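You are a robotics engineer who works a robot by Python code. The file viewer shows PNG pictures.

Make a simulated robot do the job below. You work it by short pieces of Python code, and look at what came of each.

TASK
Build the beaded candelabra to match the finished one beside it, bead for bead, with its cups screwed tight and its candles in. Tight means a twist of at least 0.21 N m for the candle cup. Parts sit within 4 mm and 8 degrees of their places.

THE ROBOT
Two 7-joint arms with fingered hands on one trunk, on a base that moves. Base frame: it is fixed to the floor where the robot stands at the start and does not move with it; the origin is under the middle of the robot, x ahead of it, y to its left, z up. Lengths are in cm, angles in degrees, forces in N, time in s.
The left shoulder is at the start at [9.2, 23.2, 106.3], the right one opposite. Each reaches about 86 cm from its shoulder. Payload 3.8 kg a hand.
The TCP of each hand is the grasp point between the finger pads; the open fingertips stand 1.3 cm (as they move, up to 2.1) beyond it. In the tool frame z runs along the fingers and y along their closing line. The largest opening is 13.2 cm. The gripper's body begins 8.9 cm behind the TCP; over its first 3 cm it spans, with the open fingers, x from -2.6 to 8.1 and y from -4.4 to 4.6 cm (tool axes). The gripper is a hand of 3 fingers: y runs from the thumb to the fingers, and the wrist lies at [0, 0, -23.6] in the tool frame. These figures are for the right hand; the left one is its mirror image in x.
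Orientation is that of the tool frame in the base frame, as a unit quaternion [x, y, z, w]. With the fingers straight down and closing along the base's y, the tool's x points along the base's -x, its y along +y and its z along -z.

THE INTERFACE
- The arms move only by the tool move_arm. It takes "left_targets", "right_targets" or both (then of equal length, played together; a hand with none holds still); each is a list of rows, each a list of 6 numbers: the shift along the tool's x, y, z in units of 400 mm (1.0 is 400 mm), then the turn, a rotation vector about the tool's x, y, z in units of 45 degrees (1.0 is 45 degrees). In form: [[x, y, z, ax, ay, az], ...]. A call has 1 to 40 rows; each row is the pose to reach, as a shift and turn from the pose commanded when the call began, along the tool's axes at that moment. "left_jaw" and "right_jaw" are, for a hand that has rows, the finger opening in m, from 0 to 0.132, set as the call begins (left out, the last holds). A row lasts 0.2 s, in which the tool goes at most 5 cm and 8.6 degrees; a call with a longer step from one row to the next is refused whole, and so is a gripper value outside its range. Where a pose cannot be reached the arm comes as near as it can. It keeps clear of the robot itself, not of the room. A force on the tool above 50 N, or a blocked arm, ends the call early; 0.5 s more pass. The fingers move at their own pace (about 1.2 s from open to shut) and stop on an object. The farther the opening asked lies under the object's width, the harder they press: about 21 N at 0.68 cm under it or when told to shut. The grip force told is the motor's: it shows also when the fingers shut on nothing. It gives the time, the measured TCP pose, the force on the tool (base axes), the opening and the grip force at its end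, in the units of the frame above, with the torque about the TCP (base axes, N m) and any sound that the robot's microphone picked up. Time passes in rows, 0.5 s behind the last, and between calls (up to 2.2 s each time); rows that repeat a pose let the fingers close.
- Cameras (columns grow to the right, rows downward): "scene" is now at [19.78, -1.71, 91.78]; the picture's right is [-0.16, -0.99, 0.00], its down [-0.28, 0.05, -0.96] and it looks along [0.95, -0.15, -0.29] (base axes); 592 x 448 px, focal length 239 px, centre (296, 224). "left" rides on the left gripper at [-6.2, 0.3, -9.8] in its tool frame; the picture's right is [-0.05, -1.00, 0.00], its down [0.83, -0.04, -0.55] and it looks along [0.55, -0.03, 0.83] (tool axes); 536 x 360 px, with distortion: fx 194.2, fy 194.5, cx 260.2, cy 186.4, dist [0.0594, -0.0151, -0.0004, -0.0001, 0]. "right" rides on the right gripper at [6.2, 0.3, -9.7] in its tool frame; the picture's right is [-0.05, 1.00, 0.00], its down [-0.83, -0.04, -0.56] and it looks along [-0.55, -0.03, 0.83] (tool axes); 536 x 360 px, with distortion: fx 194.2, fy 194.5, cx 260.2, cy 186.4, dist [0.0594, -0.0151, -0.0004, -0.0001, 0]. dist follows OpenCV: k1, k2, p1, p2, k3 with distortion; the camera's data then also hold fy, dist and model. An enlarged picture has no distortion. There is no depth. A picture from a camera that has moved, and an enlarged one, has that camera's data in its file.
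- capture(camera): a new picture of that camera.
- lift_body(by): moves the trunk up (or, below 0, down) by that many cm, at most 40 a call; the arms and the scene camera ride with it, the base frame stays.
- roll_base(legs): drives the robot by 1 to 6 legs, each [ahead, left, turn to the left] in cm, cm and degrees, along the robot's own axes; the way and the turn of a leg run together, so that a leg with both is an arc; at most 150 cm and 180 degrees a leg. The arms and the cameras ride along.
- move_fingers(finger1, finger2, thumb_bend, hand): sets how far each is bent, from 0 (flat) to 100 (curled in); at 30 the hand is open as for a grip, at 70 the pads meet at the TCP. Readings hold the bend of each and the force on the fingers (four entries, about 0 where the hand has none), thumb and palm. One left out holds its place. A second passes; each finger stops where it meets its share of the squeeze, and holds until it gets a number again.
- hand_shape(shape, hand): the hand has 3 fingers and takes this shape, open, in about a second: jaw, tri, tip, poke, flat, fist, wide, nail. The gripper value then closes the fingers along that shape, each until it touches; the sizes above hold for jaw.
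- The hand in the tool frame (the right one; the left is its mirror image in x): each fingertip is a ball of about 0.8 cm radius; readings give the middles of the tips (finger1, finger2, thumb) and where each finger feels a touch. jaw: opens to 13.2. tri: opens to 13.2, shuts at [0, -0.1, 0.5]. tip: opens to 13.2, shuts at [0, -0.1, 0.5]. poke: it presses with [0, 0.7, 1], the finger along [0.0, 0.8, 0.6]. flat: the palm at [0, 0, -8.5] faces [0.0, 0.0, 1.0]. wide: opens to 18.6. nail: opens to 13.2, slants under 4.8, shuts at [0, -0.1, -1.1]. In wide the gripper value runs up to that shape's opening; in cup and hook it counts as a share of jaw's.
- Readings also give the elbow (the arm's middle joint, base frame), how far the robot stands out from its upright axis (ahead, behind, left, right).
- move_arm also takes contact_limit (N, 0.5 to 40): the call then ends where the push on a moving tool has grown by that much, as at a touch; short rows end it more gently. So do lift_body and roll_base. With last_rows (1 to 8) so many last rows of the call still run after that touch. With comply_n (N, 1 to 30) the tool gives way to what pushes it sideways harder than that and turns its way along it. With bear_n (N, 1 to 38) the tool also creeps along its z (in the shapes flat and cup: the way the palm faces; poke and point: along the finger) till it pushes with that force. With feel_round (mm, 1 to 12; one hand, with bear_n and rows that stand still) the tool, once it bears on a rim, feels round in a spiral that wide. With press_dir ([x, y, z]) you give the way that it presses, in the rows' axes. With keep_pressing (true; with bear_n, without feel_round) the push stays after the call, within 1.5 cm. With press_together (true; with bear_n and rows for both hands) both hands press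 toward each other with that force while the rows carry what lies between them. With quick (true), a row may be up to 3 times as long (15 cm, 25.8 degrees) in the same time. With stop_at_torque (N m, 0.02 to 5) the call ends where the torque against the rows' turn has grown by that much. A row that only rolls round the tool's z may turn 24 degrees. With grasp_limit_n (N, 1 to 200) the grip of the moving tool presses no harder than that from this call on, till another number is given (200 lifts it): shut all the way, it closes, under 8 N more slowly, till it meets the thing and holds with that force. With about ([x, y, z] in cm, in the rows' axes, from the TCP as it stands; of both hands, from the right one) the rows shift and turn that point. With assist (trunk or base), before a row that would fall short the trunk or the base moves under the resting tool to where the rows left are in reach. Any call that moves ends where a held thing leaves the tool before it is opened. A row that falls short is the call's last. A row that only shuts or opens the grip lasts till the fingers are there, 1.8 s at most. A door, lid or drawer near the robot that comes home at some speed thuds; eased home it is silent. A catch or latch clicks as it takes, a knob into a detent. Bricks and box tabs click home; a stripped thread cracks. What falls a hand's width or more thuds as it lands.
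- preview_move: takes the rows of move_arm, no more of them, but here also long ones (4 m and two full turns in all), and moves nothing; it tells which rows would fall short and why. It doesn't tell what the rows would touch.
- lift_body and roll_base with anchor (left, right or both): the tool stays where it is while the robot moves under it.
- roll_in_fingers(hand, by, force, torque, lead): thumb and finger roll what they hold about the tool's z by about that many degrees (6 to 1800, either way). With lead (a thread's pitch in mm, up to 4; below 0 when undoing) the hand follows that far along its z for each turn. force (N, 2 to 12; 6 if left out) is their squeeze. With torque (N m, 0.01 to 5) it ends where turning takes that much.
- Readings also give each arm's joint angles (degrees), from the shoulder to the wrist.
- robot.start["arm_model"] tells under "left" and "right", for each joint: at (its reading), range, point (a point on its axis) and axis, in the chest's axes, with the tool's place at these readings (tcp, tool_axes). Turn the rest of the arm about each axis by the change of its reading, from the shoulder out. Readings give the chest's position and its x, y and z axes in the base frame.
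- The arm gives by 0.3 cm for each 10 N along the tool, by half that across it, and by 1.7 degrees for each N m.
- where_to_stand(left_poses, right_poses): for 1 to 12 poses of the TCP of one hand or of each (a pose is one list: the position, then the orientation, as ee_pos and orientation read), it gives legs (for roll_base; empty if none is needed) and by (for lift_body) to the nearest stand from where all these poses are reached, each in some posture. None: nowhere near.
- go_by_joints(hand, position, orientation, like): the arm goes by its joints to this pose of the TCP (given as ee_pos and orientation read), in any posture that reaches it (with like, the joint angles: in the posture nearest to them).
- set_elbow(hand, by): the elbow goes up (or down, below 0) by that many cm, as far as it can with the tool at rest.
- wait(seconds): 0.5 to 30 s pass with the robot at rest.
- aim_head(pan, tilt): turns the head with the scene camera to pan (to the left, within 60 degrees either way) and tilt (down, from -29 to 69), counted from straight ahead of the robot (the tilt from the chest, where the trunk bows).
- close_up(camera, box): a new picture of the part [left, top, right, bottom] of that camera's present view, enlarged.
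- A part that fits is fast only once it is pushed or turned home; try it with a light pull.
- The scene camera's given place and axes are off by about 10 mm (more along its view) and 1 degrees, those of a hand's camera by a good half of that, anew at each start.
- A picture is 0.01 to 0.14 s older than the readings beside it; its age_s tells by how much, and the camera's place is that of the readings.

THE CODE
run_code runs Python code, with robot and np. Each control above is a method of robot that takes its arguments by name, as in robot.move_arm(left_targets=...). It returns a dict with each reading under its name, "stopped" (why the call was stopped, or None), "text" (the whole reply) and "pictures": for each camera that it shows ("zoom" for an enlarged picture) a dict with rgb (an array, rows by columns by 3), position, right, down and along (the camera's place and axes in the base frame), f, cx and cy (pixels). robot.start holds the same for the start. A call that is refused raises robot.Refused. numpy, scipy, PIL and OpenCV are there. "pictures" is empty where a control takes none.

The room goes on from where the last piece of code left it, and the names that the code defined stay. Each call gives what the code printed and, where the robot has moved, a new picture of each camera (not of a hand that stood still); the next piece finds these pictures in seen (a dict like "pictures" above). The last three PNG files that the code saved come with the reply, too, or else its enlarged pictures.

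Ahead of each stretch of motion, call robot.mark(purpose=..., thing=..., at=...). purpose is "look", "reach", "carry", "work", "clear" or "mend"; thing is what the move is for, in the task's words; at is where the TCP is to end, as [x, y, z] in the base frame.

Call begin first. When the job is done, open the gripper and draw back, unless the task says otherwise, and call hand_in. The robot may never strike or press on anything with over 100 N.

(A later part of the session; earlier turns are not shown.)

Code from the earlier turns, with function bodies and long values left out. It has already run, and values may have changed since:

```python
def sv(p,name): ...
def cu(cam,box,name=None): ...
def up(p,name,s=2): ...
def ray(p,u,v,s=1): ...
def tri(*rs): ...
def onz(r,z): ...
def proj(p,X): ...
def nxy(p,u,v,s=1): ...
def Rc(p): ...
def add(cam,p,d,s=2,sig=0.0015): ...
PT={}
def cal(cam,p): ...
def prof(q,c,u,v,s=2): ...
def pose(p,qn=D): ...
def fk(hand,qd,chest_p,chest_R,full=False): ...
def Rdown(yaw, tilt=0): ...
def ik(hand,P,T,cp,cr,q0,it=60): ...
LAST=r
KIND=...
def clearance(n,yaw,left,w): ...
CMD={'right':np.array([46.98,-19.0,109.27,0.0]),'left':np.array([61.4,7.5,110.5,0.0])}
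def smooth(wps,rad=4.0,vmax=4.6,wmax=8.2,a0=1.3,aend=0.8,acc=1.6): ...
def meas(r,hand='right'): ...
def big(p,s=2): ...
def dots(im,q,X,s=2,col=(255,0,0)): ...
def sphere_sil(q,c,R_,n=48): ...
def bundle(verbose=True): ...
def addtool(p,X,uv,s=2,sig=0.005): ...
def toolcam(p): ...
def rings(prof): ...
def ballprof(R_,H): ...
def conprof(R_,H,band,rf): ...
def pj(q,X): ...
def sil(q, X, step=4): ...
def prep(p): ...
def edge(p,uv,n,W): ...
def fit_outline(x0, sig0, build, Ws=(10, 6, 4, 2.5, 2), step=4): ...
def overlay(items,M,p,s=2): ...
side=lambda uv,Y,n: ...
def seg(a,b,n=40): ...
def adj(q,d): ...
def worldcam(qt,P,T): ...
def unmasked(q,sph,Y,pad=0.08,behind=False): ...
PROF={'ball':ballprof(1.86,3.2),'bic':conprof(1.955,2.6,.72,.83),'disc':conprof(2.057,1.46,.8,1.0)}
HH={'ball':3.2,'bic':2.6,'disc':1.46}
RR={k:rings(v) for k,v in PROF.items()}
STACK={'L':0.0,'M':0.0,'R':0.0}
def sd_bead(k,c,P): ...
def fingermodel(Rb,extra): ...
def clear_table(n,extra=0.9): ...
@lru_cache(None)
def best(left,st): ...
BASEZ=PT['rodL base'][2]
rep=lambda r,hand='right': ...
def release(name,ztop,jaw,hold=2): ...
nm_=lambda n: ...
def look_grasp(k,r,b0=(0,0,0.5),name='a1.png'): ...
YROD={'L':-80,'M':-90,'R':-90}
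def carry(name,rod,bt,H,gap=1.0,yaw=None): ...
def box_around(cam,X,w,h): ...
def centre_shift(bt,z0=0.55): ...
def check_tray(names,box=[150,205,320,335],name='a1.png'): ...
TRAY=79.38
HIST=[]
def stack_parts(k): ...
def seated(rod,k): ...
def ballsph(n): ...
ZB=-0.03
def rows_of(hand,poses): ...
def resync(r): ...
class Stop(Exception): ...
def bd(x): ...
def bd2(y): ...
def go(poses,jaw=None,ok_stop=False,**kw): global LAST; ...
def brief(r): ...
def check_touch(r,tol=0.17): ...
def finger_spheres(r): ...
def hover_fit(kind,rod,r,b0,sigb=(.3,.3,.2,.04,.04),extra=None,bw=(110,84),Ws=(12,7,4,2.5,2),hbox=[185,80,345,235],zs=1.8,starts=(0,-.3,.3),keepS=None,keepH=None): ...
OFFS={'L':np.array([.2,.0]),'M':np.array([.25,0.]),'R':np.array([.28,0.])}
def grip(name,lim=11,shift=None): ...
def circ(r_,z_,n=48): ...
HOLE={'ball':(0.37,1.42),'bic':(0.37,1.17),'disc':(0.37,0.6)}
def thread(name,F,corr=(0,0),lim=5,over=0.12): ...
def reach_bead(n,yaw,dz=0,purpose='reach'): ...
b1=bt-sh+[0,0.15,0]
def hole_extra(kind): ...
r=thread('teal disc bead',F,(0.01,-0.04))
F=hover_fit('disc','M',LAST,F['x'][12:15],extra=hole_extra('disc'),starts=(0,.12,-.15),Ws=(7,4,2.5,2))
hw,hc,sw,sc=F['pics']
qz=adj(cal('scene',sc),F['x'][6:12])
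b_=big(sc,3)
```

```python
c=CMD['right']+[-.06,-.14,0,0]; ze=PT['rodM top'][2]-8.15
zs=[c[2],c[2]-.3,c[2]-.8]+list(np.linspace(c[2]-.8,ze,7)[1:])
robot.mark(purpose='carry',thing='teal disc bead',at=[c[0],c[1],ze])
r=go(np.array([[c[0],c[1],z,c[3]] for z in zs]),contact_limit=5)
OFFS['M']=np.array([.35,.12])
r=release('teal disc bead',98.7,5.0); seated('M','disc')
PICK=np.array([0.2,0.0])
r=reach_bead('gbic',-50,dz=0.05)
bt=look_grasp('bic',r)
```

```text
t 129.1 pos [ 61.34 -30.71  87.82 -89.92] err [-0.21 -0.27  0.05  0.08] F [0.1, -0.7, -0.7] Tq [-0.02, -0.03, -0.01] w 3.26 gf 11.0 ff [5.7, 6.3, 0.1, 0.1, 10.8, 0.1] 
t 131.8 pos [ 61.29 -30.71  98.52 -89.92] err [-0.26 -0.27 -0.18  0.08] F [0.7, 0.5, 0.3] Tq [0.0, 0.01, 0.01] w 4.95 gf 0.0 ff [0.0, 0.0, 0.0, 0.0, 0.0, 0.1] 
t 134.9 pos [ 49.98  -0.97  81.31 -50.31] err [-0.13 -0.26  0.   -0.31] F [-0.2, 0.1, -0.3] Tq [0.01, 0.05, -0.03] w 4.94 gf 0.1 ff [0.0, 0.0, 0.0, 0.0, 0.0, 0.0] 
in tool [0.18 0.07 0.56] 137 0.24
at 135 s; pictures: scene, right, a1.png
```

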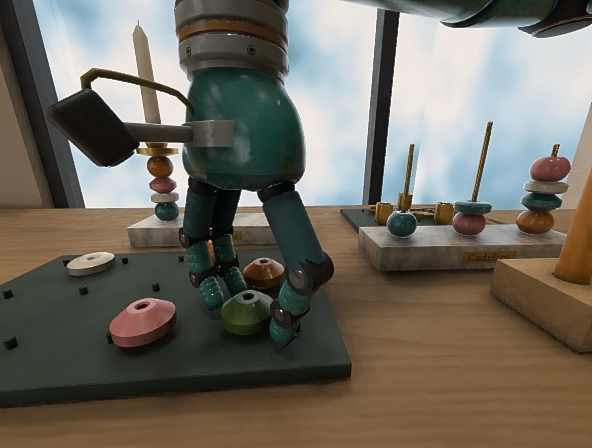

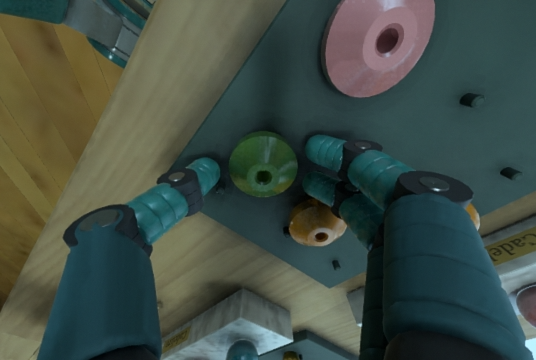

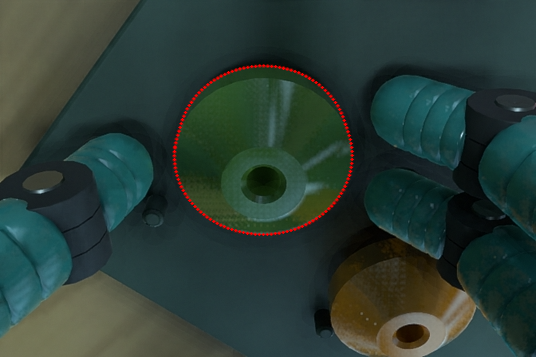

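```python
def carry(name,rod,bt,H,gap=1.0,yaw=None):
    c=CMD['right'].copy(); yaw=YROD[rod] if yaw is None else yaw; tip=PT['rod%s top'%rod]
    off=Rdown(yaw)@np.array(bt); hv=np.r_[tip[:2]-off[:2]+OFFS[rod],tip[2]+gap+H/2+bt[2]+ZB,yaw]
    zc=max(hv[2]+2.5,(PT['rodM top'][2] if rod=='R' else tip[2])+2.2+H/2+bt[2])
    a=c+[0,0,8,0]; e=np.r_[hv[0],hv[1],zc+.5,yaw]
    if rod=='L': wp=[c,a,e,hv]; rad=[4,2]
    else:
        mid=np.r_[min(60.5,(c[0]+hv[0])/2+2),-17,zc,c[3]+(yaw-c[3])*min(1,1.15*abs(c[1]+17)/abs(c[1]-hv[1]))]; wp=[c,a,mid,e,hv]; rad=[4,7,2]
    robot.mark(purpose='carry',thing=name,at=list(hv[:3]))
    return go(smooth(wp,rad=rad,a0=0.8,aend=0.35,acc=1.1))
def verdict(F):
    tr=F['x'][:3]; ok=np.abs(tr[:2]-[-.06,.3]).max()<0.2 and np.abs(np.degrees(F['Rb'][:2,2])).max()<3 and min(F['n'])>50 and max(F['med'])<0.9 and np.abs(F['d'][:2]).max()<0.5 and F['d'][2]<-0.4
    print('fit ok' if ok else 'FIT DOUBTFUL'); return ok
r=grip('green double-cone bead')
b1=bt*[.6,1,1]+[0,0.1,0]
r=carry('green double-cone bead','M',b1,2.6,gap=1.1)
F=hover_fit('bic','M',r,b1,extra=hole_extra('bic')); verdict(F)
```

```text
t 136.2 pos [ 49.99  -0.97  81.32 -50.31] err [-0.12 -0.26  0.01 -0.31] F [0.1, 0.8, -0.2] Tq [0.0, -0.01, -0.02] w 3.22 gf 7.4 ff [3.3, 2.2, 0.0, 0.0, 5.5, 0.1] 
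   tips [[1.19, 2.49, 0.49], [-1.17, 2.29, 0.57], [0.02, -2.52, 0.39]] touch [[0.84, 1.88, 0.5], [-0.75, 1.7, 0.48], [0.22, -1.73, 0.43]]
t 139.4 pos [ 61.41 -30.77  98.69 -90.  ] err [-0.12 -0.3  -0.16  0.  ] F [0.4, -0.3, -0.8] Tq [-0.01, 0.01, 0.02] w 3.18 gf 10.6 ff [5.8, 5.0, 0.0, 0.1, 10.4, 0.1] 
cmd-true [ 0.23 -0.01  0.3 ] true-read [-0.1   0.31 -0.14] rot [-0.06  0.03 -0.  ] rod [ 0.03 -0.05] | in tool [0.16 0.1  0.58] tilt [-0.8  2.3] n [86, 119] med [0.2, 0.3, 0.4, 1.3, 0.5, 0.2, 0.3, 0.3, 1.4, 0.3, 0.1, 0.1, 0.5, 0.8, 0.4, 2.2]
bottom->tip [-0.03 -0.18 -0.75] centre->tip [-0.01 -0.23 -2.05]
fit ok
at 139 s; pictures: scene, right, a2.png
```

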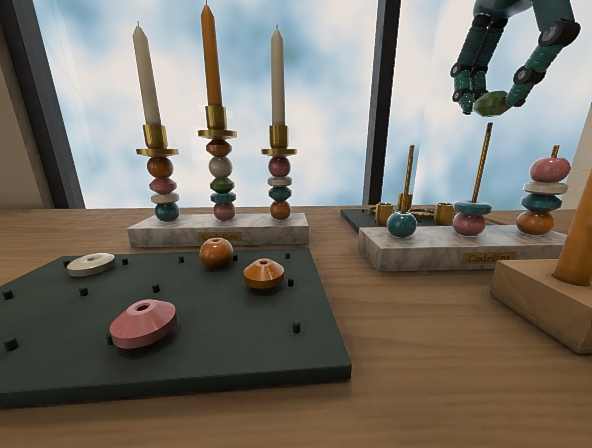

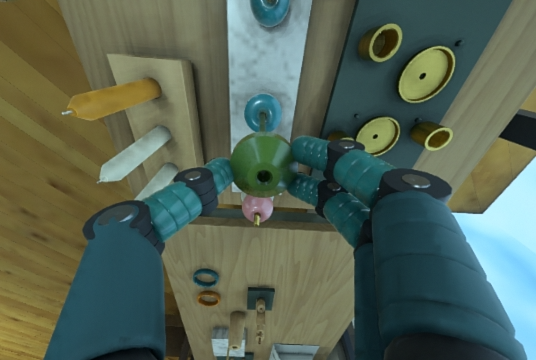

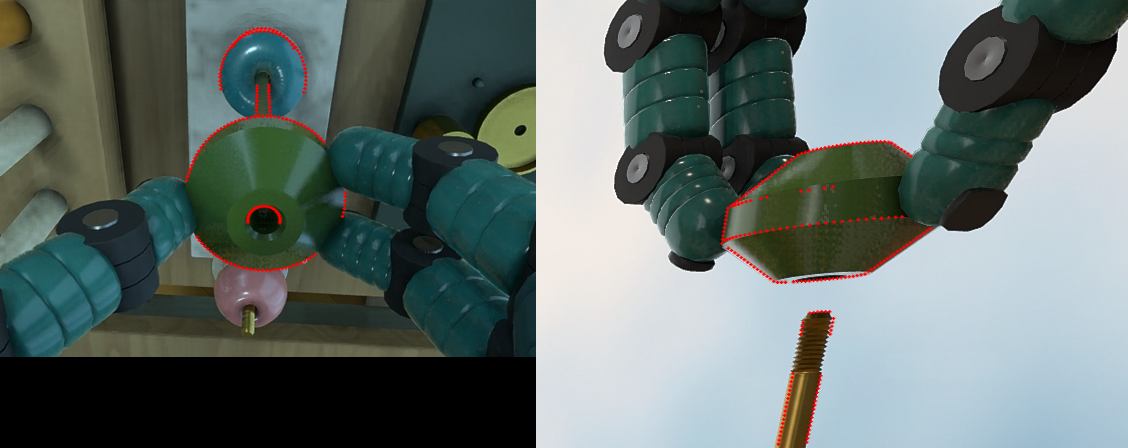

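```python
def fetch(n,yaw,rod):
    global r,bt,F
    k=KIND[n]; z0={'ball':.55,'bic':.55,'disc':.65}[k]
    r=reach_bead(n,yaw,dz=0.2 if k=='disc' else 0.03)
    bt=look_grasp(k,r,(0,0,z0+.2*(k=='disc')))
    sh=(bt-[0,0,z0])*[.9,.9,1]
    assert np.abs(sh).max()<0.6
    if np.abs(sh[:2]).max()<0.22 and abs(sh[2])<(0.15 if k!='disc' else 0.06): sh=None
    r=grip(nm_(n),shift=sh)
    b1=bt-(0 if sh is None else sh)+[0,0.08,0]
    r=carry(nm_(n),rod,b1,HH[k],gap=1.2)
    F=hover_fit(k,rod,r,b1,extra=hole_extra(k)); return verdict(F)
r=thread('green double-cone bead',F,(0.01,0.02))
r=release('green double-cone bead',98.7,4.8); seated('M','bic')
fetch('wball',-90,'M')
```

```text
t 144.3 pos [ 61.37 -30.88  87.93 -90.  ] err [-0.15 -0.22 -0.08  0.  ] F [0.6, -0.3, 0.1] Tq [-0.03, -0.01, -0.01] w 3.19 gf 11.1 ff [6.0, 5.4, 0.0, 0.0, 10.6, 0.0] 
   left to slide 0.04
t 146.9 pos [ 61.18 -31.07  98.52 -90.  ] err [-0.34 -0.41 -0.18  0.  ] F [-0.9, -0.6, -0.2] Tq [0.04, 0.02, -0.01] w 4.78 gf 0.1 ff [0.1, 0.1, 0.0, 0.1, 0.0, 0.1] 
t 150.6 pos [ 50.99  22.04  81.63 -90.  ] err [-0.15 -0.09  0.05  0.  ] F [0.3, 0.4, 0.1] Tq [0.01, 0.03, -0.02] w 4.78 gf 0.0 ff [0.0, 0.0, 0.1, 0.0, 0.1, 0.0] 
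in tool [-0.1   0.04  0.58] 129 0.16
t 151.9 pos [ 50.99  22.04  81.67 -90.  ] err [-0.15 -0.09  0.09  0.  ] F [-0.7, 0.5, 0.2] Tq [0.01, -0.01, 0.0] w 3.01 gf 7.5 ff [2.8, 3.0, 0.0, 0.0, 6.1, 0.1] 
   tips [[1.19, 2.23, 0.56], [-1.18, 2.39, 0.5], [0.02, -2.47, 0.4]] touch [[0.81, 1.6, 0.68], [-0.8, 1.82, 0.6], [0.05, -1.72, 0.5]]
t 156.2 pos [ 61.26 -30.61  99.24 -90.  ] err [-0.29 -0.26 -0.03  0.  ] F [-0.2, -0.6, -0.3] Tq [0.01, 0.01, 0.01] w 3.01 gf 10.8 ff [5.0, 4.8, 0.1, 0.1, 9.2, 0.0] 
cmd-true [ 0.39 -0.05  0.05] true-read [-0.1   0.3  -0.02] rot [-0.08  0.09  0.04] rod [-0.01  0.  ] | in tool [-0.08  0.11  0.56] tilt [-1.1 -0.3] n [83, 113] med [0.3, 0.6, 0.4, 0.8, 0.6, 0.2, 0.1, 0.7, 0.3, 0.1, 0.1, 0.3, 1.9]
bottom->tip [ 0.06 -0.1  -1.14] centre->tip [ 0.09 -0.1  -2.74]
fit ok
at 156 s; pictures: scene, right, a1.png, a2.png
```

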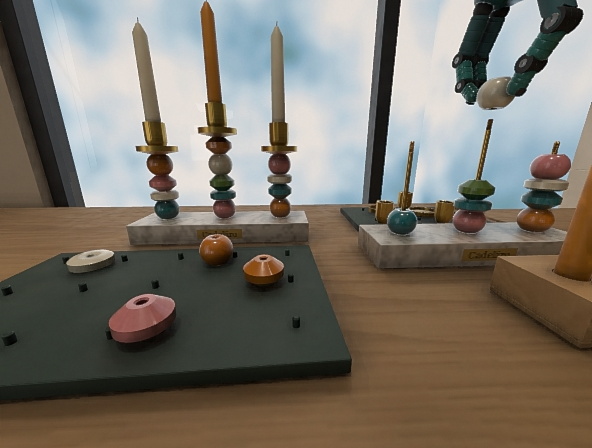

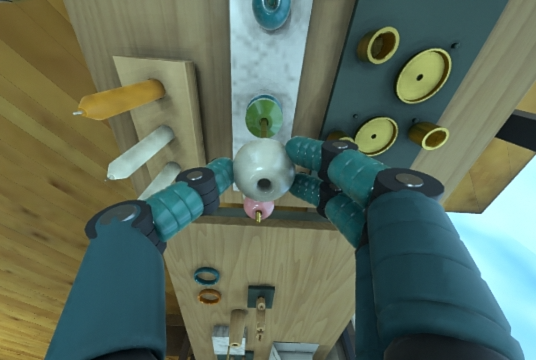

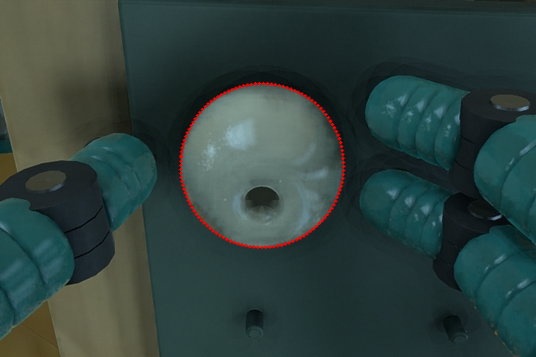

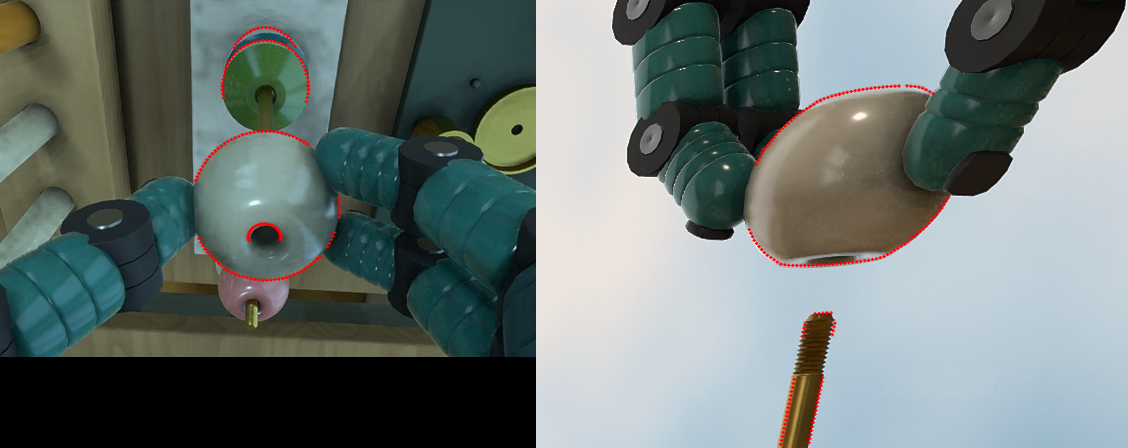

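```python
r=thread('white ball bead',F,(0.02,0.02))
r=release('white ball bead',98.7,5.0); seated('M','ball')
fetch('obic',-90,'M')
```

```text
t 160.0 pos [ 61.37 -30.67  90.85 -90.  ] err [-0.27 -0.24 -0.05  0.  ] F [-0.3, 0.6, 0.2] Tq [0.04, 0.0, 0.01] w 3.01 gf 10.8 ff [5.2, 4.9, 0.1, 0.0, 9.5, 0.1] 
   left to slide 0.07
t 162.5 pos [ 61.44 -30.72  98.7  -90.  ] err [-0.2  -0.29  0.    0.  ] F [-0.7, -0.4, -0.6] Tq [0.01, -0.03, -0.02] w 4.98 gf 0.1 ff [0.0, 0.0, 0.0, 0.0, 0.0, 0.0] 
t 165.6 pos [ 55.78  -2.31  81.26 -90.  ] err [-0.26 -0.25 -0.03  0.  ] F [-0.2, 0.1, 0.7] Tq [0.03, -0.01, 0.01] w 4.98 gf 0.1 ff [0.0, 0.0, 0.0, 0.0, 0.0, 0.0] 
in tool [ 0.11 -0.01  0.38] 138 0.18
t 167.0 pos [ 56.09  -2.22  81.39 -90.  ] err [ 0.06 -0.26 -0.07  0.  ] F [0.2, -0.5, -0.5] Tq [-0.02, -0.01, -0.03] w 3.36 gf 10.7 ff [4.2, 4.7, 0.0, 0.0, 9.0, 0.1] 
   tips [[1.24, 2.37, 0.48], [-1.22, 2.5, 0.48], [-0.04, -2.41, 0.3]] touch [[0.86, 1.85, 0.49], [-0.79, 1.84, 0.47], [0.06, -1.82, 0.38]]
t 170.2 pos [ 61.27 -30.56  98.71 -90.  ] err [-0.35 -0.06 -0.23  0.  ] F [-0.4, -0.3, -0.7] Tq [0.01, -0.01, -0.01] w 3.29 gf 11.0 ff [4.4, 4.6, 0.0, 0.0, 8.8, 0.0] 
cmd-true [ 0.52 -0.16  0.22] true-read [-0.17  0.22  0.01] rot [ 0.05 -0.01  0.04] rod [-0.04  0.  ] | in tool [-0.02  0.11  0.58] tilt [-0.5  1.6] n [84, 111] med [0.2, 0.5, 0.5, 1.2, 0.4, 0.1, 0.2, 0.9, 0.1, 0.1, 0.1, 0.8, 0.6, 0.7, 2.7]
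bottom->tip [ 0.09 -0.08 -0.92] centre->tip [ 0.1  -0.12 -2.22]
fit ok
at 170 s; pictures: scene, right, a1.png, a2.png
```

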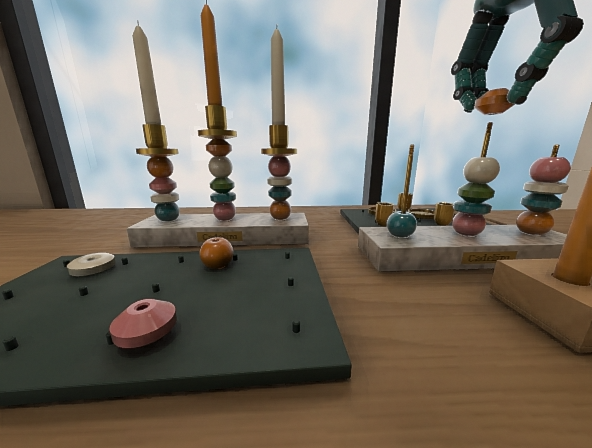

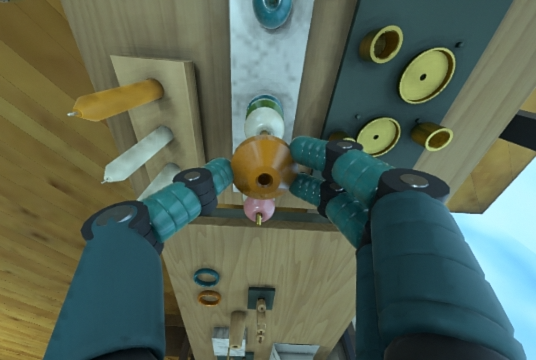

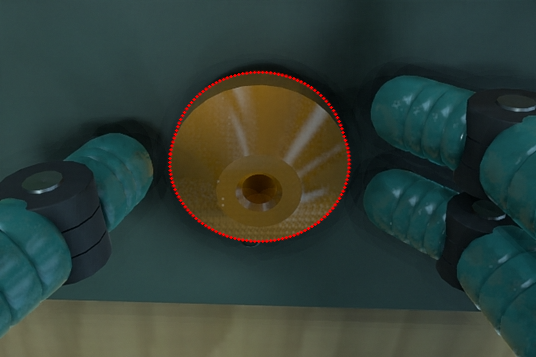

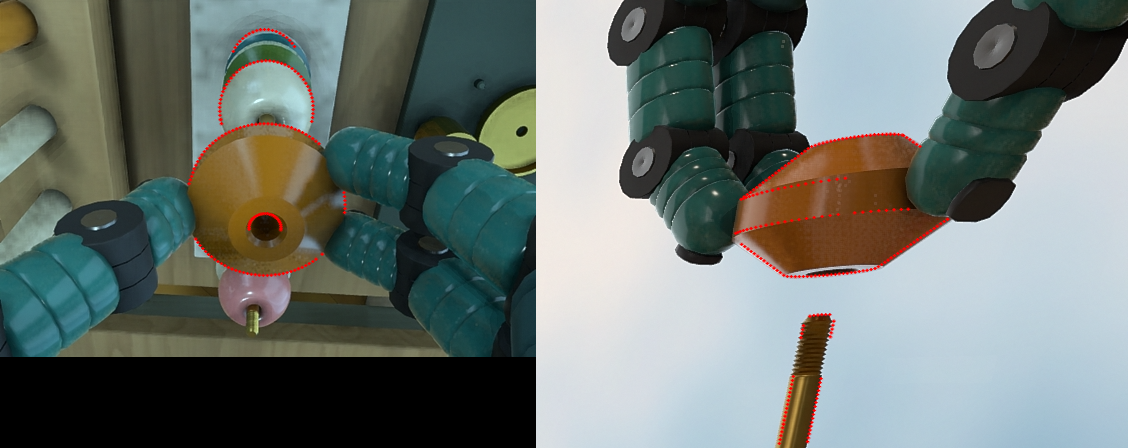

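```python
r=thread('orange double-cone bead',F,(0.0,0.0))
r=release('orange double-cone bead',98.7,5.2); seated('M','bic')
YROD['L']=-90; OFFS['L']=np.array([.35,-.05])
fetch('wdisc1',-90,'L')
```

```text
t 172.8 pos [ 61.36 -30.6   93.72 -90.  ] err [-0.36  0.   -0.09  0.  ] F [-2.4, 2.2, 1.5] Tq [0.0, 0.02, 0.04] w 3.29 gf 11.3 ff [4.8, 4.0, 0.0, 0.0, 10.6, 0.1] 
   left to slide 0.03
t 175.0 pos [ 61.62 -30.99  98.69 -90.  ] err [-0.1  -0.39 -0.01  0.  ] F [0.8, -0.6, 0.4] Tq [0.01, -0.01, 0.0] w 5.19 gf 0.0 ff [0.1, 0.0, 0.0, 0.0, 0.0, 0.1] 
t 178.6 pos [ 62.65  17.    81.2  -90.  ] err [-0.15 -0.29  0.09  0.  ] F [-0.5, 0.0, 0.2] Tq [-0.01, 0.02, -0.01] w 5.19 gf 0.0 ff [0.0, 0.0, 0.1, 0.0, 0.0, 0.0] 
in tool [ 0.11 -0.12  0.97] 139 0.18
t 180.3 pos [ 62.56  17.19  80.85 -90.  ] err [-0.14 -0.2   0.06  0.  ] F [0.1, 0.5, 2.8] Tq [0.05, -0.08, -0.01] w 3.43 gf 8.3 ff [5.1, 3.6, 0.1, 0.0, 6.6, 0.0] 
   tips [[1.24, 2.62, 0.43], [-1.26, 2.55, 0.48], [-0.04, -2.61, 0.36]] touch [[0.92, 2.12, 0.74], [-0.86, 1.99, 0.58], [0.09, -1.86, 0.35]]
t 183.6 pos [ 62.71 -21.33  95.55 -90.  ] err [-0.03 -0.19 -0.32  0.  ] F [0.8, -0.4, -0.8] Tq [-0.02, -0.02, 0.0] w 3.47 gf 11.1 ff [5.7, 4.7, 0.0, 0.1, 9.9, 0.1] 
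cmd-true [ 0.17 -0.04  0.36] true-read [-0.14  0.23 -0.04] rot [0.07 0.11 0.03] rod [ 0.02 -0.03] | in tool [0.01 0.16 0.59] tilt [0.7 0.3] n [88, 85] med [0.3, 0.3, 0.5, 0.1, 0.2, 0.0, 0.6, 0.6, 0.7, 0.1, 0.1, 0.3, 1.9, 0.2]
bottom->tip [-0.23 -0.01 -0.87] centre->tip [-0.24 -0.02 -1.6 ]
fit ok
at 184 s; pictures: scene, right, a1.png, a2.png
```

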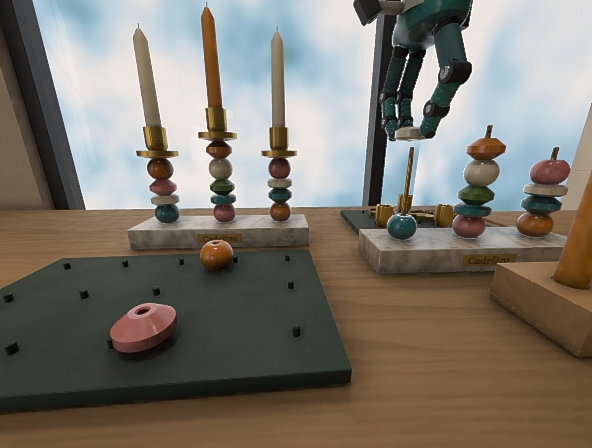

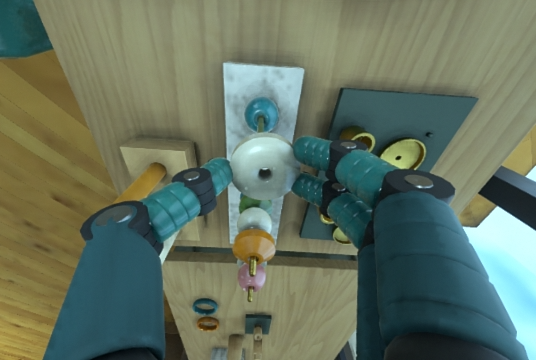

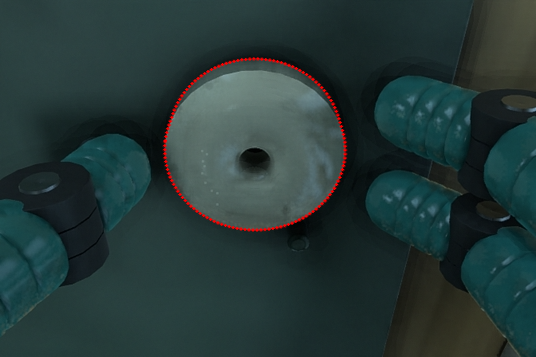

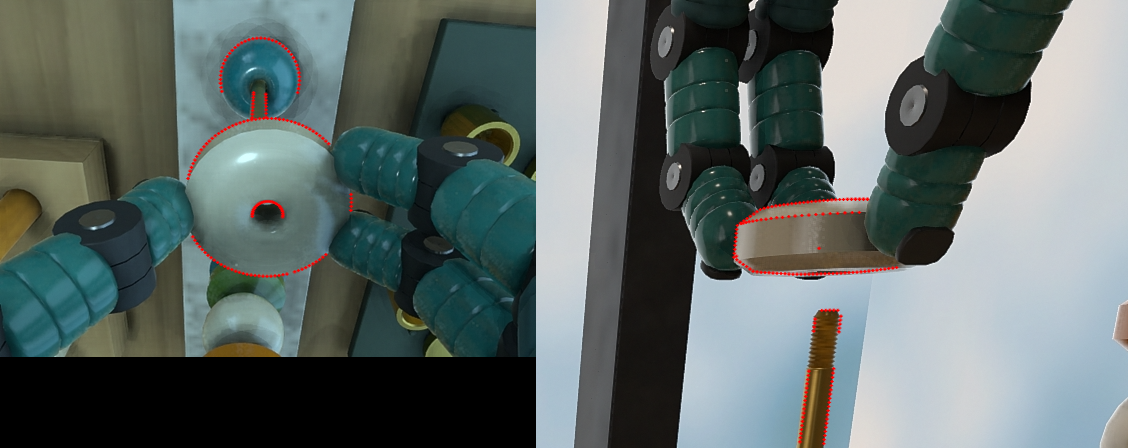

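```python
r=thread('white disc bead',F,(0.02,0.0))
r=release('white disc bead',96.5,5.0); seated('L','disc')
fetch('pbic',-90,'L')
```

```text
t 188.4 pos [ 62.37 -21.36  86.01 -90.  ] err [-0.15 -0.21 -0.16  0.  ] F [-0.4, 0.4, 1.0] Tq [-0.03, 0.01, 0.03] w 3.52 gf 10.5 ff [6.2, 5.1, 0.0, 0.1, 10.7, 0.1] ["stopped in row 10 (right hand): the force on the tool changed by as much as was asked; the commanded pose now lies on the row's line, as far along as the tool got"]
   left to slide 0.14
t 191.1 pos [ 62.08 -21.35  96.23 -90.  ] err [-0.44 -0.2  -0.27  0.  ] F [0.5, -0.9, 0.8] Tq [0.04, 0.0, -0.05] w 5.02 gf 0.0 ff [0.0, 0.0, 0.0, 0.0, 0.0, 0.0] 
t 193.8 pos [ 49.88   6.3   81.1  -90.  ] err [-0.35 -0.32 -0.19  0.  ] F [0.1, 0.5, -0.1] Tq [0.04, 0.02, 0.01] w 5.02 gf 0.1 ff [0.0, 0.0, 0.1, 0.0, 0.0, 0.0] 
in tool [0.14 0.13 0.28] 139 0.17
t 195.3 pos [ 50.09   6.46  81.37 -90.  ] err [-0.26 -0.29 -0.19  0.  ] F [-0.5, 0.5, 0.2] Tq [-0.02, 0.01, -0.02] w 3.34 gf 11.2 ff [4.0, 4.9, 0.1, 0.0, 8.9, 0.0] 
   tips [[1.18, 2.4, 0.49], [-1.16, 2.4, 0.42], [0.03, -2.4, 0.38]] touch [[0.76, 1.87, 0.44], [-0.96, 1.92, 0.55], [0.06, -1.73, 0.38]]
t 198.6 pos [ 62.44 -21.36  96.17 -90.  ] err [-0.2  -0.21 -0.17  0.  ] F [0.3, 0.2, -1.3] Tq [-0.04, -0.01, 0.01] w 3.17 gf 11.2 ff [4.6, 5.0, 0.1, 0.0, 9.1, 0.1] 
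cmd-true [0.25 0.   0.31] true-read [-0.05  0.21 -0.14] rot [-0.12  0.06  0.02] rod [-0.02 -0.01] | in tool [-0.01  0.14  0.6 ] tilt [-0.3  0.5] n [82, 94] med [0.2, 0.3, 0.4, 0.2, 0.6, 0.1, 0.4, 0.7, 0.2, 0.4, 0.1, 0.2, 0.9, 0.9, 0.5, 2.6]
bottom->tip [-0.1   0.09 -0.81] centre->tip [-0.09  0.08 -2.11]
fit ok
at 199 s; pictures: scene, right, a1.png, a2.png
```

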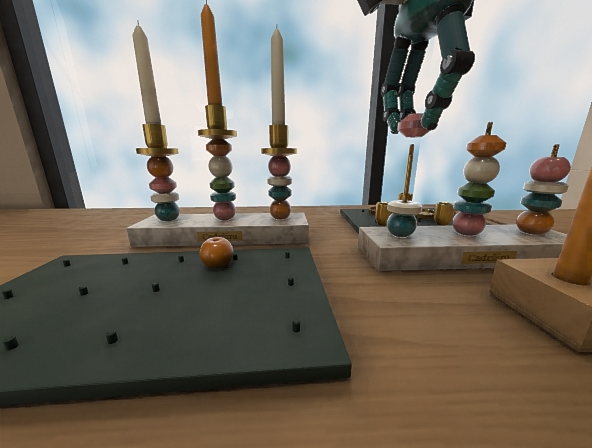

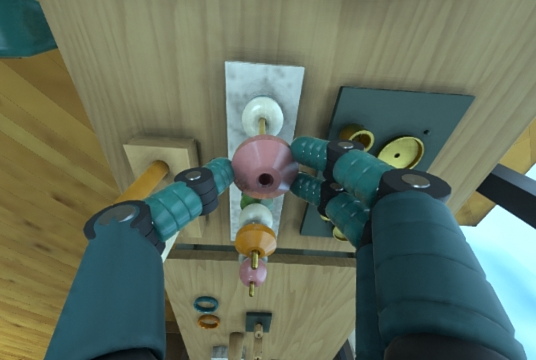

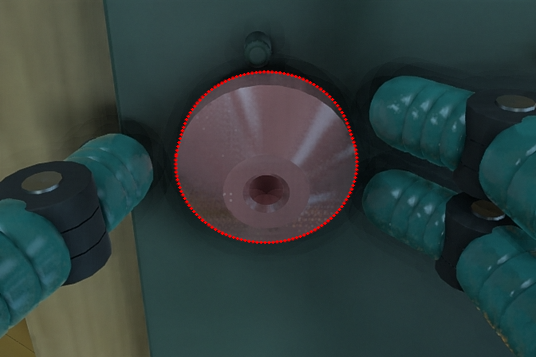

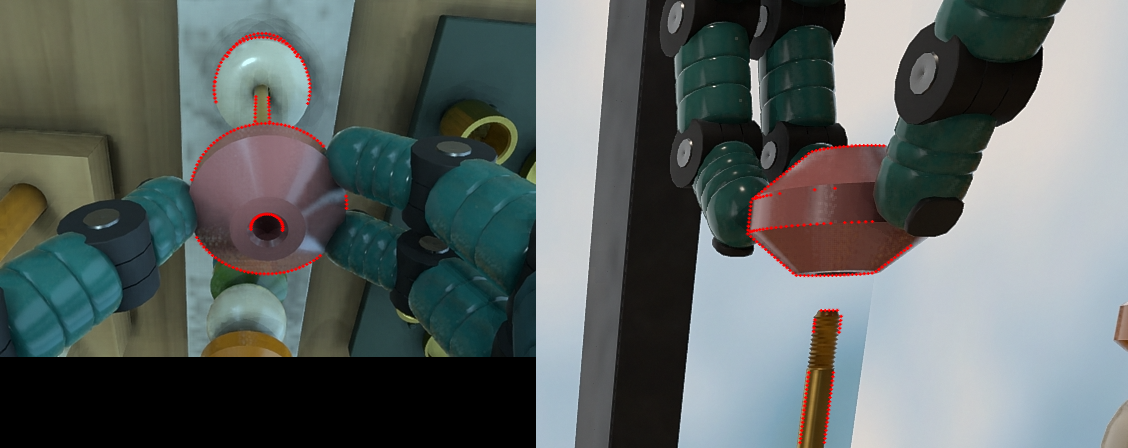

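```python
CMD['right'][2]-=0.2
r=thread('pink double-cone bead',F,over=0.18)
r=release('pink double-cone bead',96.5,4.8); seated('L','bic')
fetch('oball2',-85,'L')
```

```text
t 202.3 pos [ 62.26 -21.31  88.21 -90.  ] err [-0.29 -0.24  0.12  0.  ] F [-0.2, 1.5, -0.4] Tq [0.01, -0.02, 0.04] w 3.18 gf 10.4 ff [4.8, 5.3, 0.1, 0.1, 9.2, 0.0] 
   left to slide 0.3
t 204.8 pos [ 62.22 -21.41  96.41 -90.  ] err [-0.33 -0.34 -0.09  0.  ] F [0.1, -0.3, -0.4] Tq [-0.03, -0.04, 0.03] w 4.75 gf 0.1 ff [0.0, 0.0, 0.1, 0.0, 0.0, 0.1] 
t 207.5 pos [ 61.54   3.15  81.58 -85.06] err [ 0.01 -0.11  0.   -0.06] F [-0.2, -0.9, -0.5] Tq [-0.03, -0.05, -0.02] w 4.75 gf 0.1 ff [0.1, 0.1, 0.0, 0.0, 0.0, 0.0] 
in tool [ 0.   -0.08  0.56] 130 0.14
t 209.2 pos [ 61.55   3.13  81.6  -85.06] err [ 0.02 -0.13  0.02 -0.06] F [-0.1, -0.6, 0.1] Tq [0.0, -0.01, -0.02] w 2.83 gf 11.3 ff [4.8, 4.4, 0.0, 0.0, 8.9, 0.0] 
   tips [[1.2, 2.15, 0.61], [-1.21, 2.24, 0.53], [-0.05, -2.29, 0.39]] touch [[0.95, 1.71, 0.58], [-0.78, 1.76, 0.62], [-0.07, -1.73, 0.46]]
t 211.9 pos [ 62.49 -21.34  96.7  -89.84] err [-0.22 -0.22  0.06  0.16] F [0.0, 0.2, -0.8] Tq [0.02, -0.01, 0.01] w 2.87 gf 11.2 ff [5.2, 4.7, 0.0, 0.1, 9.6, 0.0] 
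cmd-true [ 0.36 -0.05  0.06] true-read [-0.14  0.28 -0.11] rot [0.07 0.06 0.04] rod [-0.04 -0.03] | in tool [0.01 0.09 0.57] tilt [-0. -1.] n [83, 106] med [0.4, 0.4, 0.6, 0.1, 0.0, 0.1, 1.1, 0.4, 0.5, 0.2, 0.3, 0.5, 0.2]
bottom->tip [-0.02 -0.09 -1.1 ] centre->tip [-0.02 -0.06 -2.7 ]
fit ok
at 212 s; pictures: scene, right, a1.png, a2.png
```

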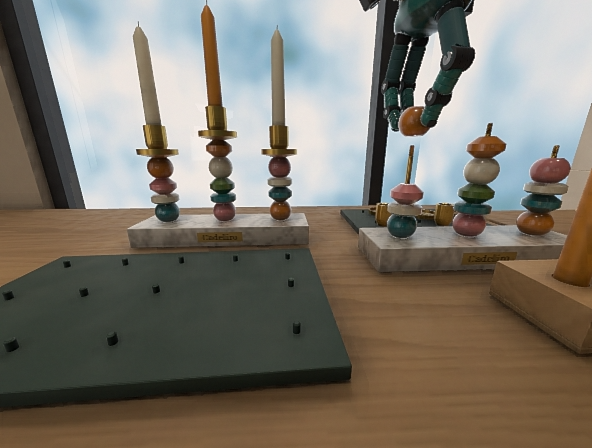

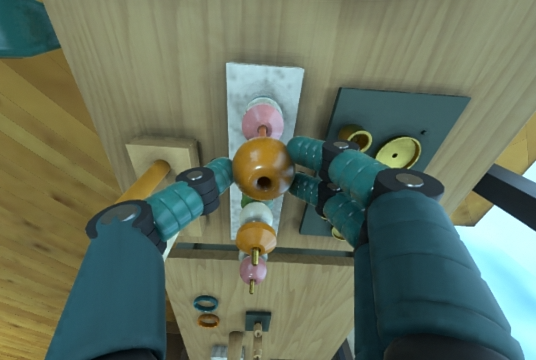

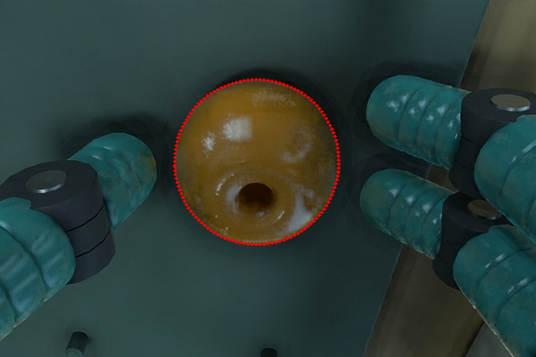

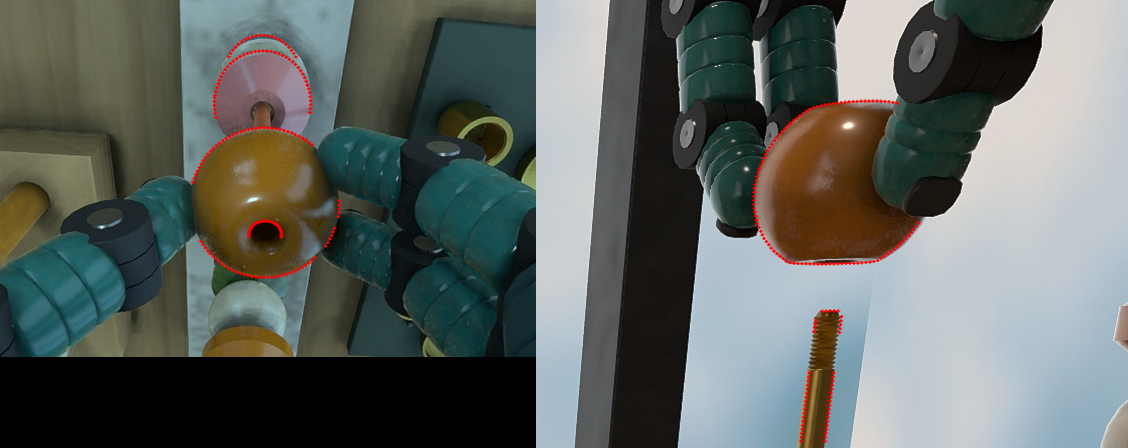

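```python
r=thread('orange ball bead',F,over=0.15)
seated('L','ball')
g1=HIST[-3]['pics'][0]
m1=cu('scene',[248,112,312,176]); up(m1,'a1.png',2)
m2=cu('scene',[335,180,435,240]); up(m2,'a2.png',2)
```

```text
t 214.4 pos [ 62.45 -21.34  92.78 -89.68] err [-0.24 -0.15  0.03  0.32] F [-2.3, 3.2, -1.1] Tq [0.01, 0.01, 0.0] w 2.9 gf 11.2 ff [6.0, 4.2, 0.1, 0.0, 11.4, 0.0] ["stopped in row 7 (right hand): the force on the tool changed by as much as was asked; the commanded pose now lies on the row's line, as far along as the tool got"]
   left to slide 2.0
Traceback (most recent call last):
  File "code68", line 2, in <module>
    r=thread('orange ball bead',F,over=0.15)
  File "code53", line 12, in thread
    if r['stopped'] is not None and r['right_ee_pos'][2]-ze>0.45: raise Stop('early')
                                                                  ^^^^^^^^^^^^^^^^^^^
Stop: early
at 214 s; pictures: scene, right
```

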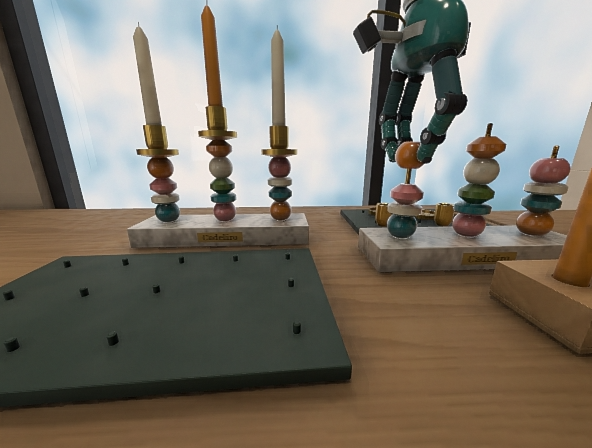

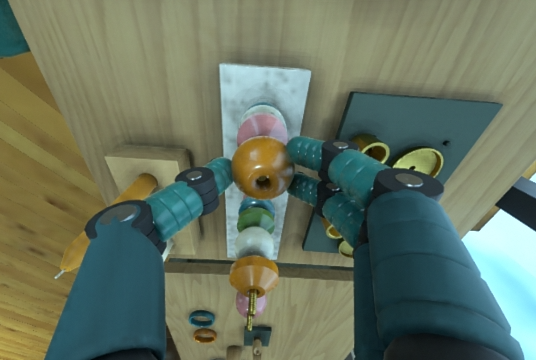

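```python
c=CMD['right']+[-.07,.09,0,0]; ze=BASEZ+STACK['L']+1.6+0.57+0.12
robot.mark(purpose='carry',thing='orange ball bead',at=[c[0],c[1],ze])
r=go(np.array([[c[0],c[1],z,c[3]] for z in (c[2]-.3,c[2]-1.0,ze+.3,ze)]),contact_limit=6,ok_stop=True)
m1=cu('scene',[248,112,312,176]); up(m1,'a1.png',2)
m2=cu('scene',[335,180,435,240]); up(m2,'a2.png',2)
```

```text
t 215.7 pos [ 62.42 -21.32  91.08 -90.32] err [-0.2  -0.22  0.15 -0.32] F [0.7, 1.4, -0.4] Tq [0.0, 0.01, 0.01] w 2.9 gf 10.5 ff [6.0, 5.5, 0.1, 0.0, 10.3, 0.0]
at 216 s; pictures: scene, right, a1.png, a2.png
```

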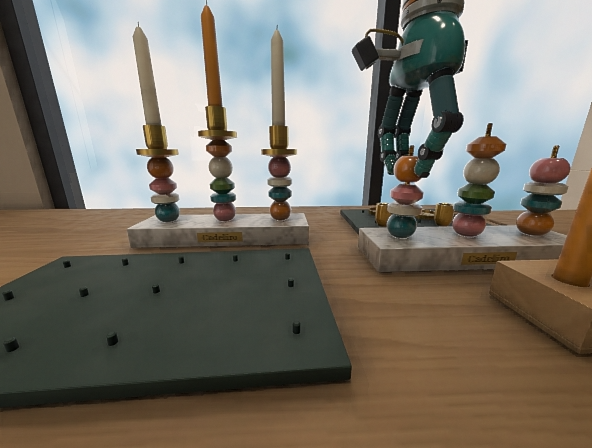

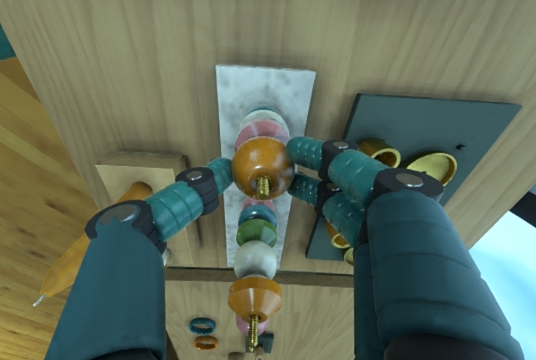

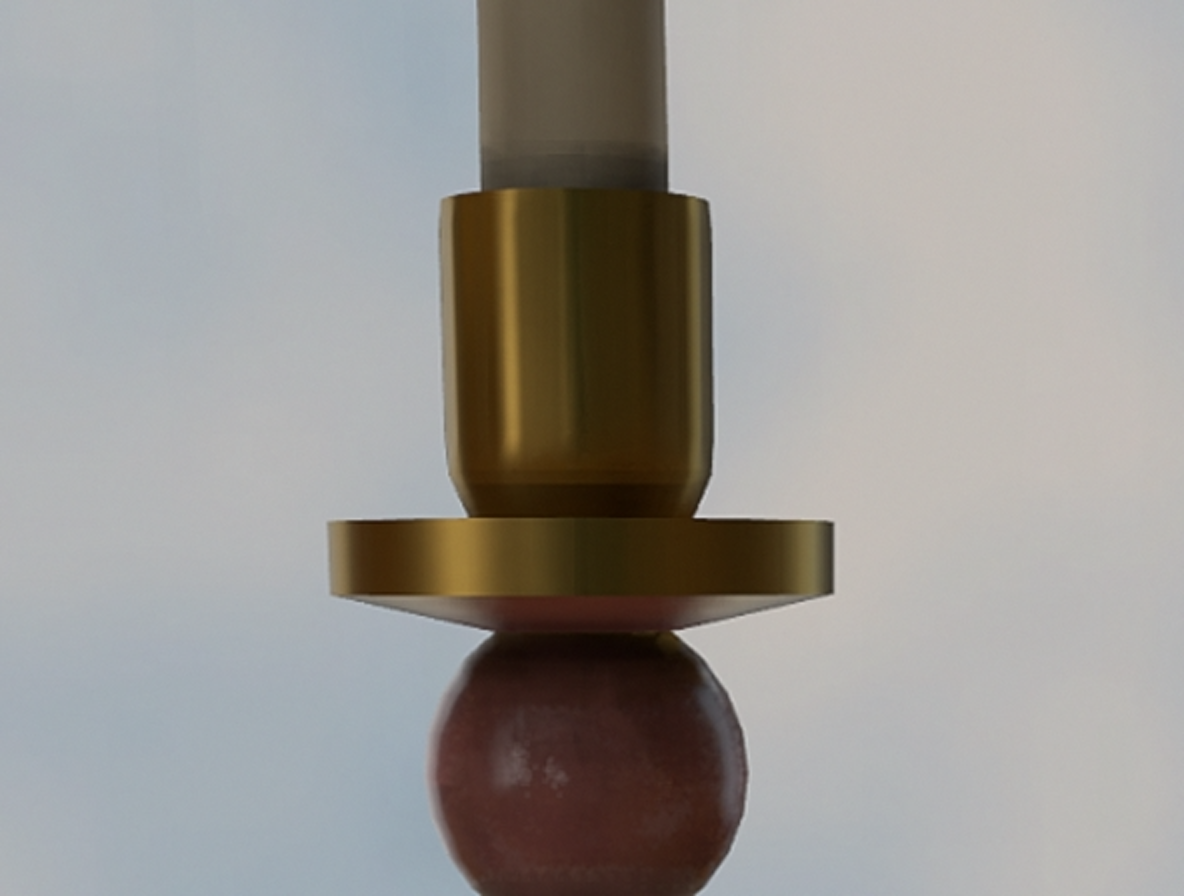

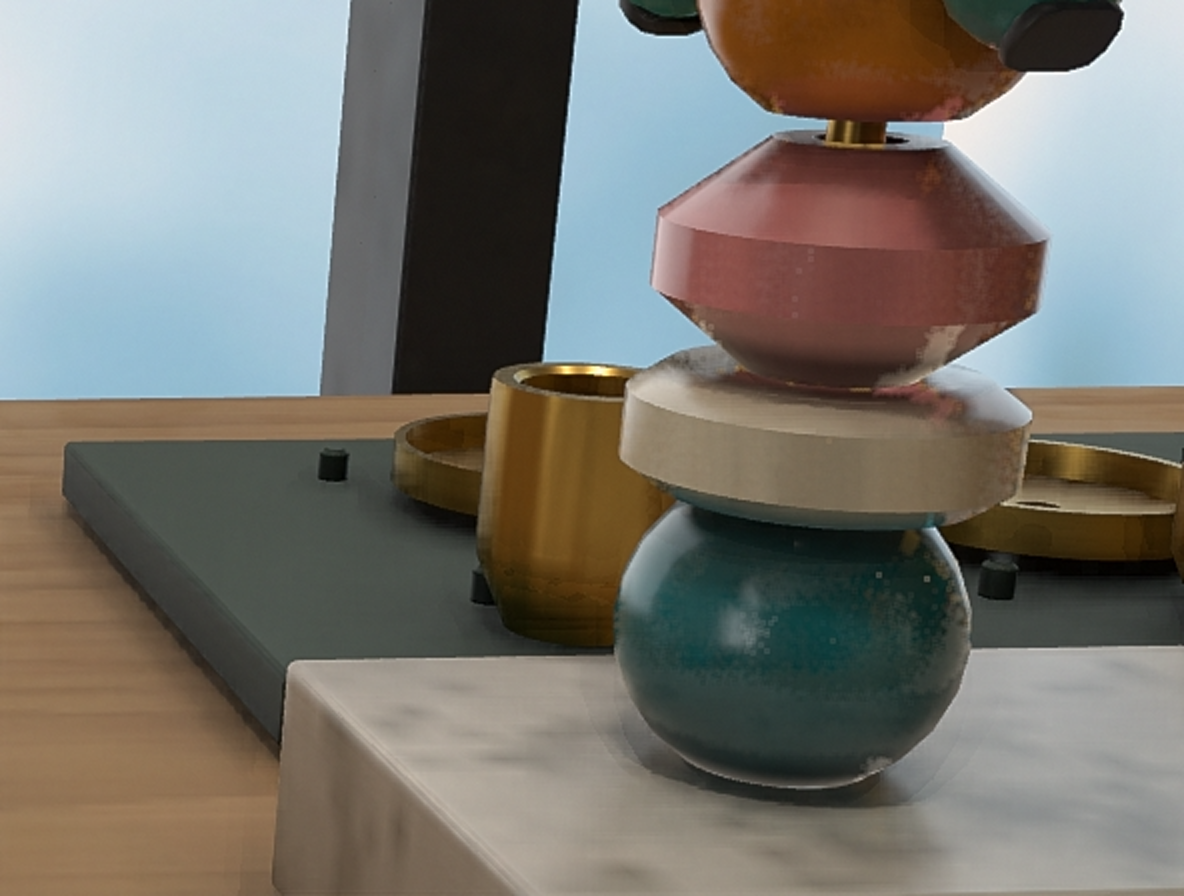

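```python
q=cal('scene',m1); ax=PT['rodL base']-PT['rodR base']; ax/=np.linalg.norm(ax)
mR=(PT['mb FR']+PT['mb BR'])/2+ax*((PT['rodR base']-(PT['base FR']+PT['base BR'])/2)@ax)
pp={'pan':[(328,522),(834,522),(331,594),(833,594),(495,631),(672,631)],'cup':[(441,199),(709,199),(448,470),(713,470),(468,516),(695,516)],'cand':[(480,150),(667,150)],'ball':[(429,770),(747,770)]}
for k,v in pp.items(): print(k,[prof(q,mR,*p) for p in v])
PROF['pan']=[(1.0,-.6),(2.87,-.2),(2.87,.6)]; HH['pan']=1.2
PROF['cup']=[(0.9,-1.95),(1.52,-.95),(1.52,1.8),(1.48,1.95)]; HH['cup']=3.9
for k in ('pan','cup'): RR[k]=rings(PROF[k])
KIND2={'panA':'pan','panB':'pan','panC':'pan','cupA':'cup','cupB':'cup','cupC':'cup'}
ims=[]
for Fh in (HIST[1],HIST[3],HIST[-1]):
    hw=Fh['pics'][0]; qh=worldcam(toolcam(hw),Fh['P'],Fh['T']); im=big(hw,2)
    for n,k in KIND2.items():
        dots(im,qh,circ(PROF[k][-1][0],0,30)+np.r_[PT[n][:2],TRAY+HH[k]])
    dots(im,qh,[PT[n] for n in PT if n.startswith('cpeg')],col=(0,255,0))
    ims.append(im[:500,600:])
sv(np.hstack(ims),'a1.png'); print({n:PT[n].round(2) for n in list(KIND2)+['cpeg%d'%i for i in range(1,6)]+['tray BL']})
```

```text
pan [(2.86, 93.05), (2.92, 93.03), (2.86, 92.26), (2.91, 92.24), (1.0, 91.84), (1.04, 91.83)]
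cup [(1.46, 96.48), (1.53, 96.49), (1.48, 93.61), (1.54, 93.61), (1.27, 93.11), (1.33, 93.11)]
cand [(1.01, 96.99), (1.07, 97.0)]
ball [(1.82, 90.29), (1.9, 90.26)]
{'panA': array([ 80.97, -28.45,  80.14]), 'panB': array([ 77.54, -35.78,  80.14]), 'panC': array([ 77.14, -42.76,  80.14]), 'cupA': array([ 73.93, -24.91,  83.41]), 'cupB': array([ 83.54, -35.33,  83.4 ]), 'cupC': array([ 72.09, -35.87,  83.4 ]), 'cpeg1': array([ 73.14, -40.95,  80.13]), 'cpeg2': array([ 74.24, -32.67,  80.13]), 'cpeg3': array([ 81.45, -42.07,  80.13]), 'cpeg4': array([ 82.42, -33.75,  80.13]), 'cpeg5': array([ 83.59, -25.42,  80.13]), 'tray BL': array([ 88.  , -21.46,  79.32])}
at 216 s; pictures: a1.png
```

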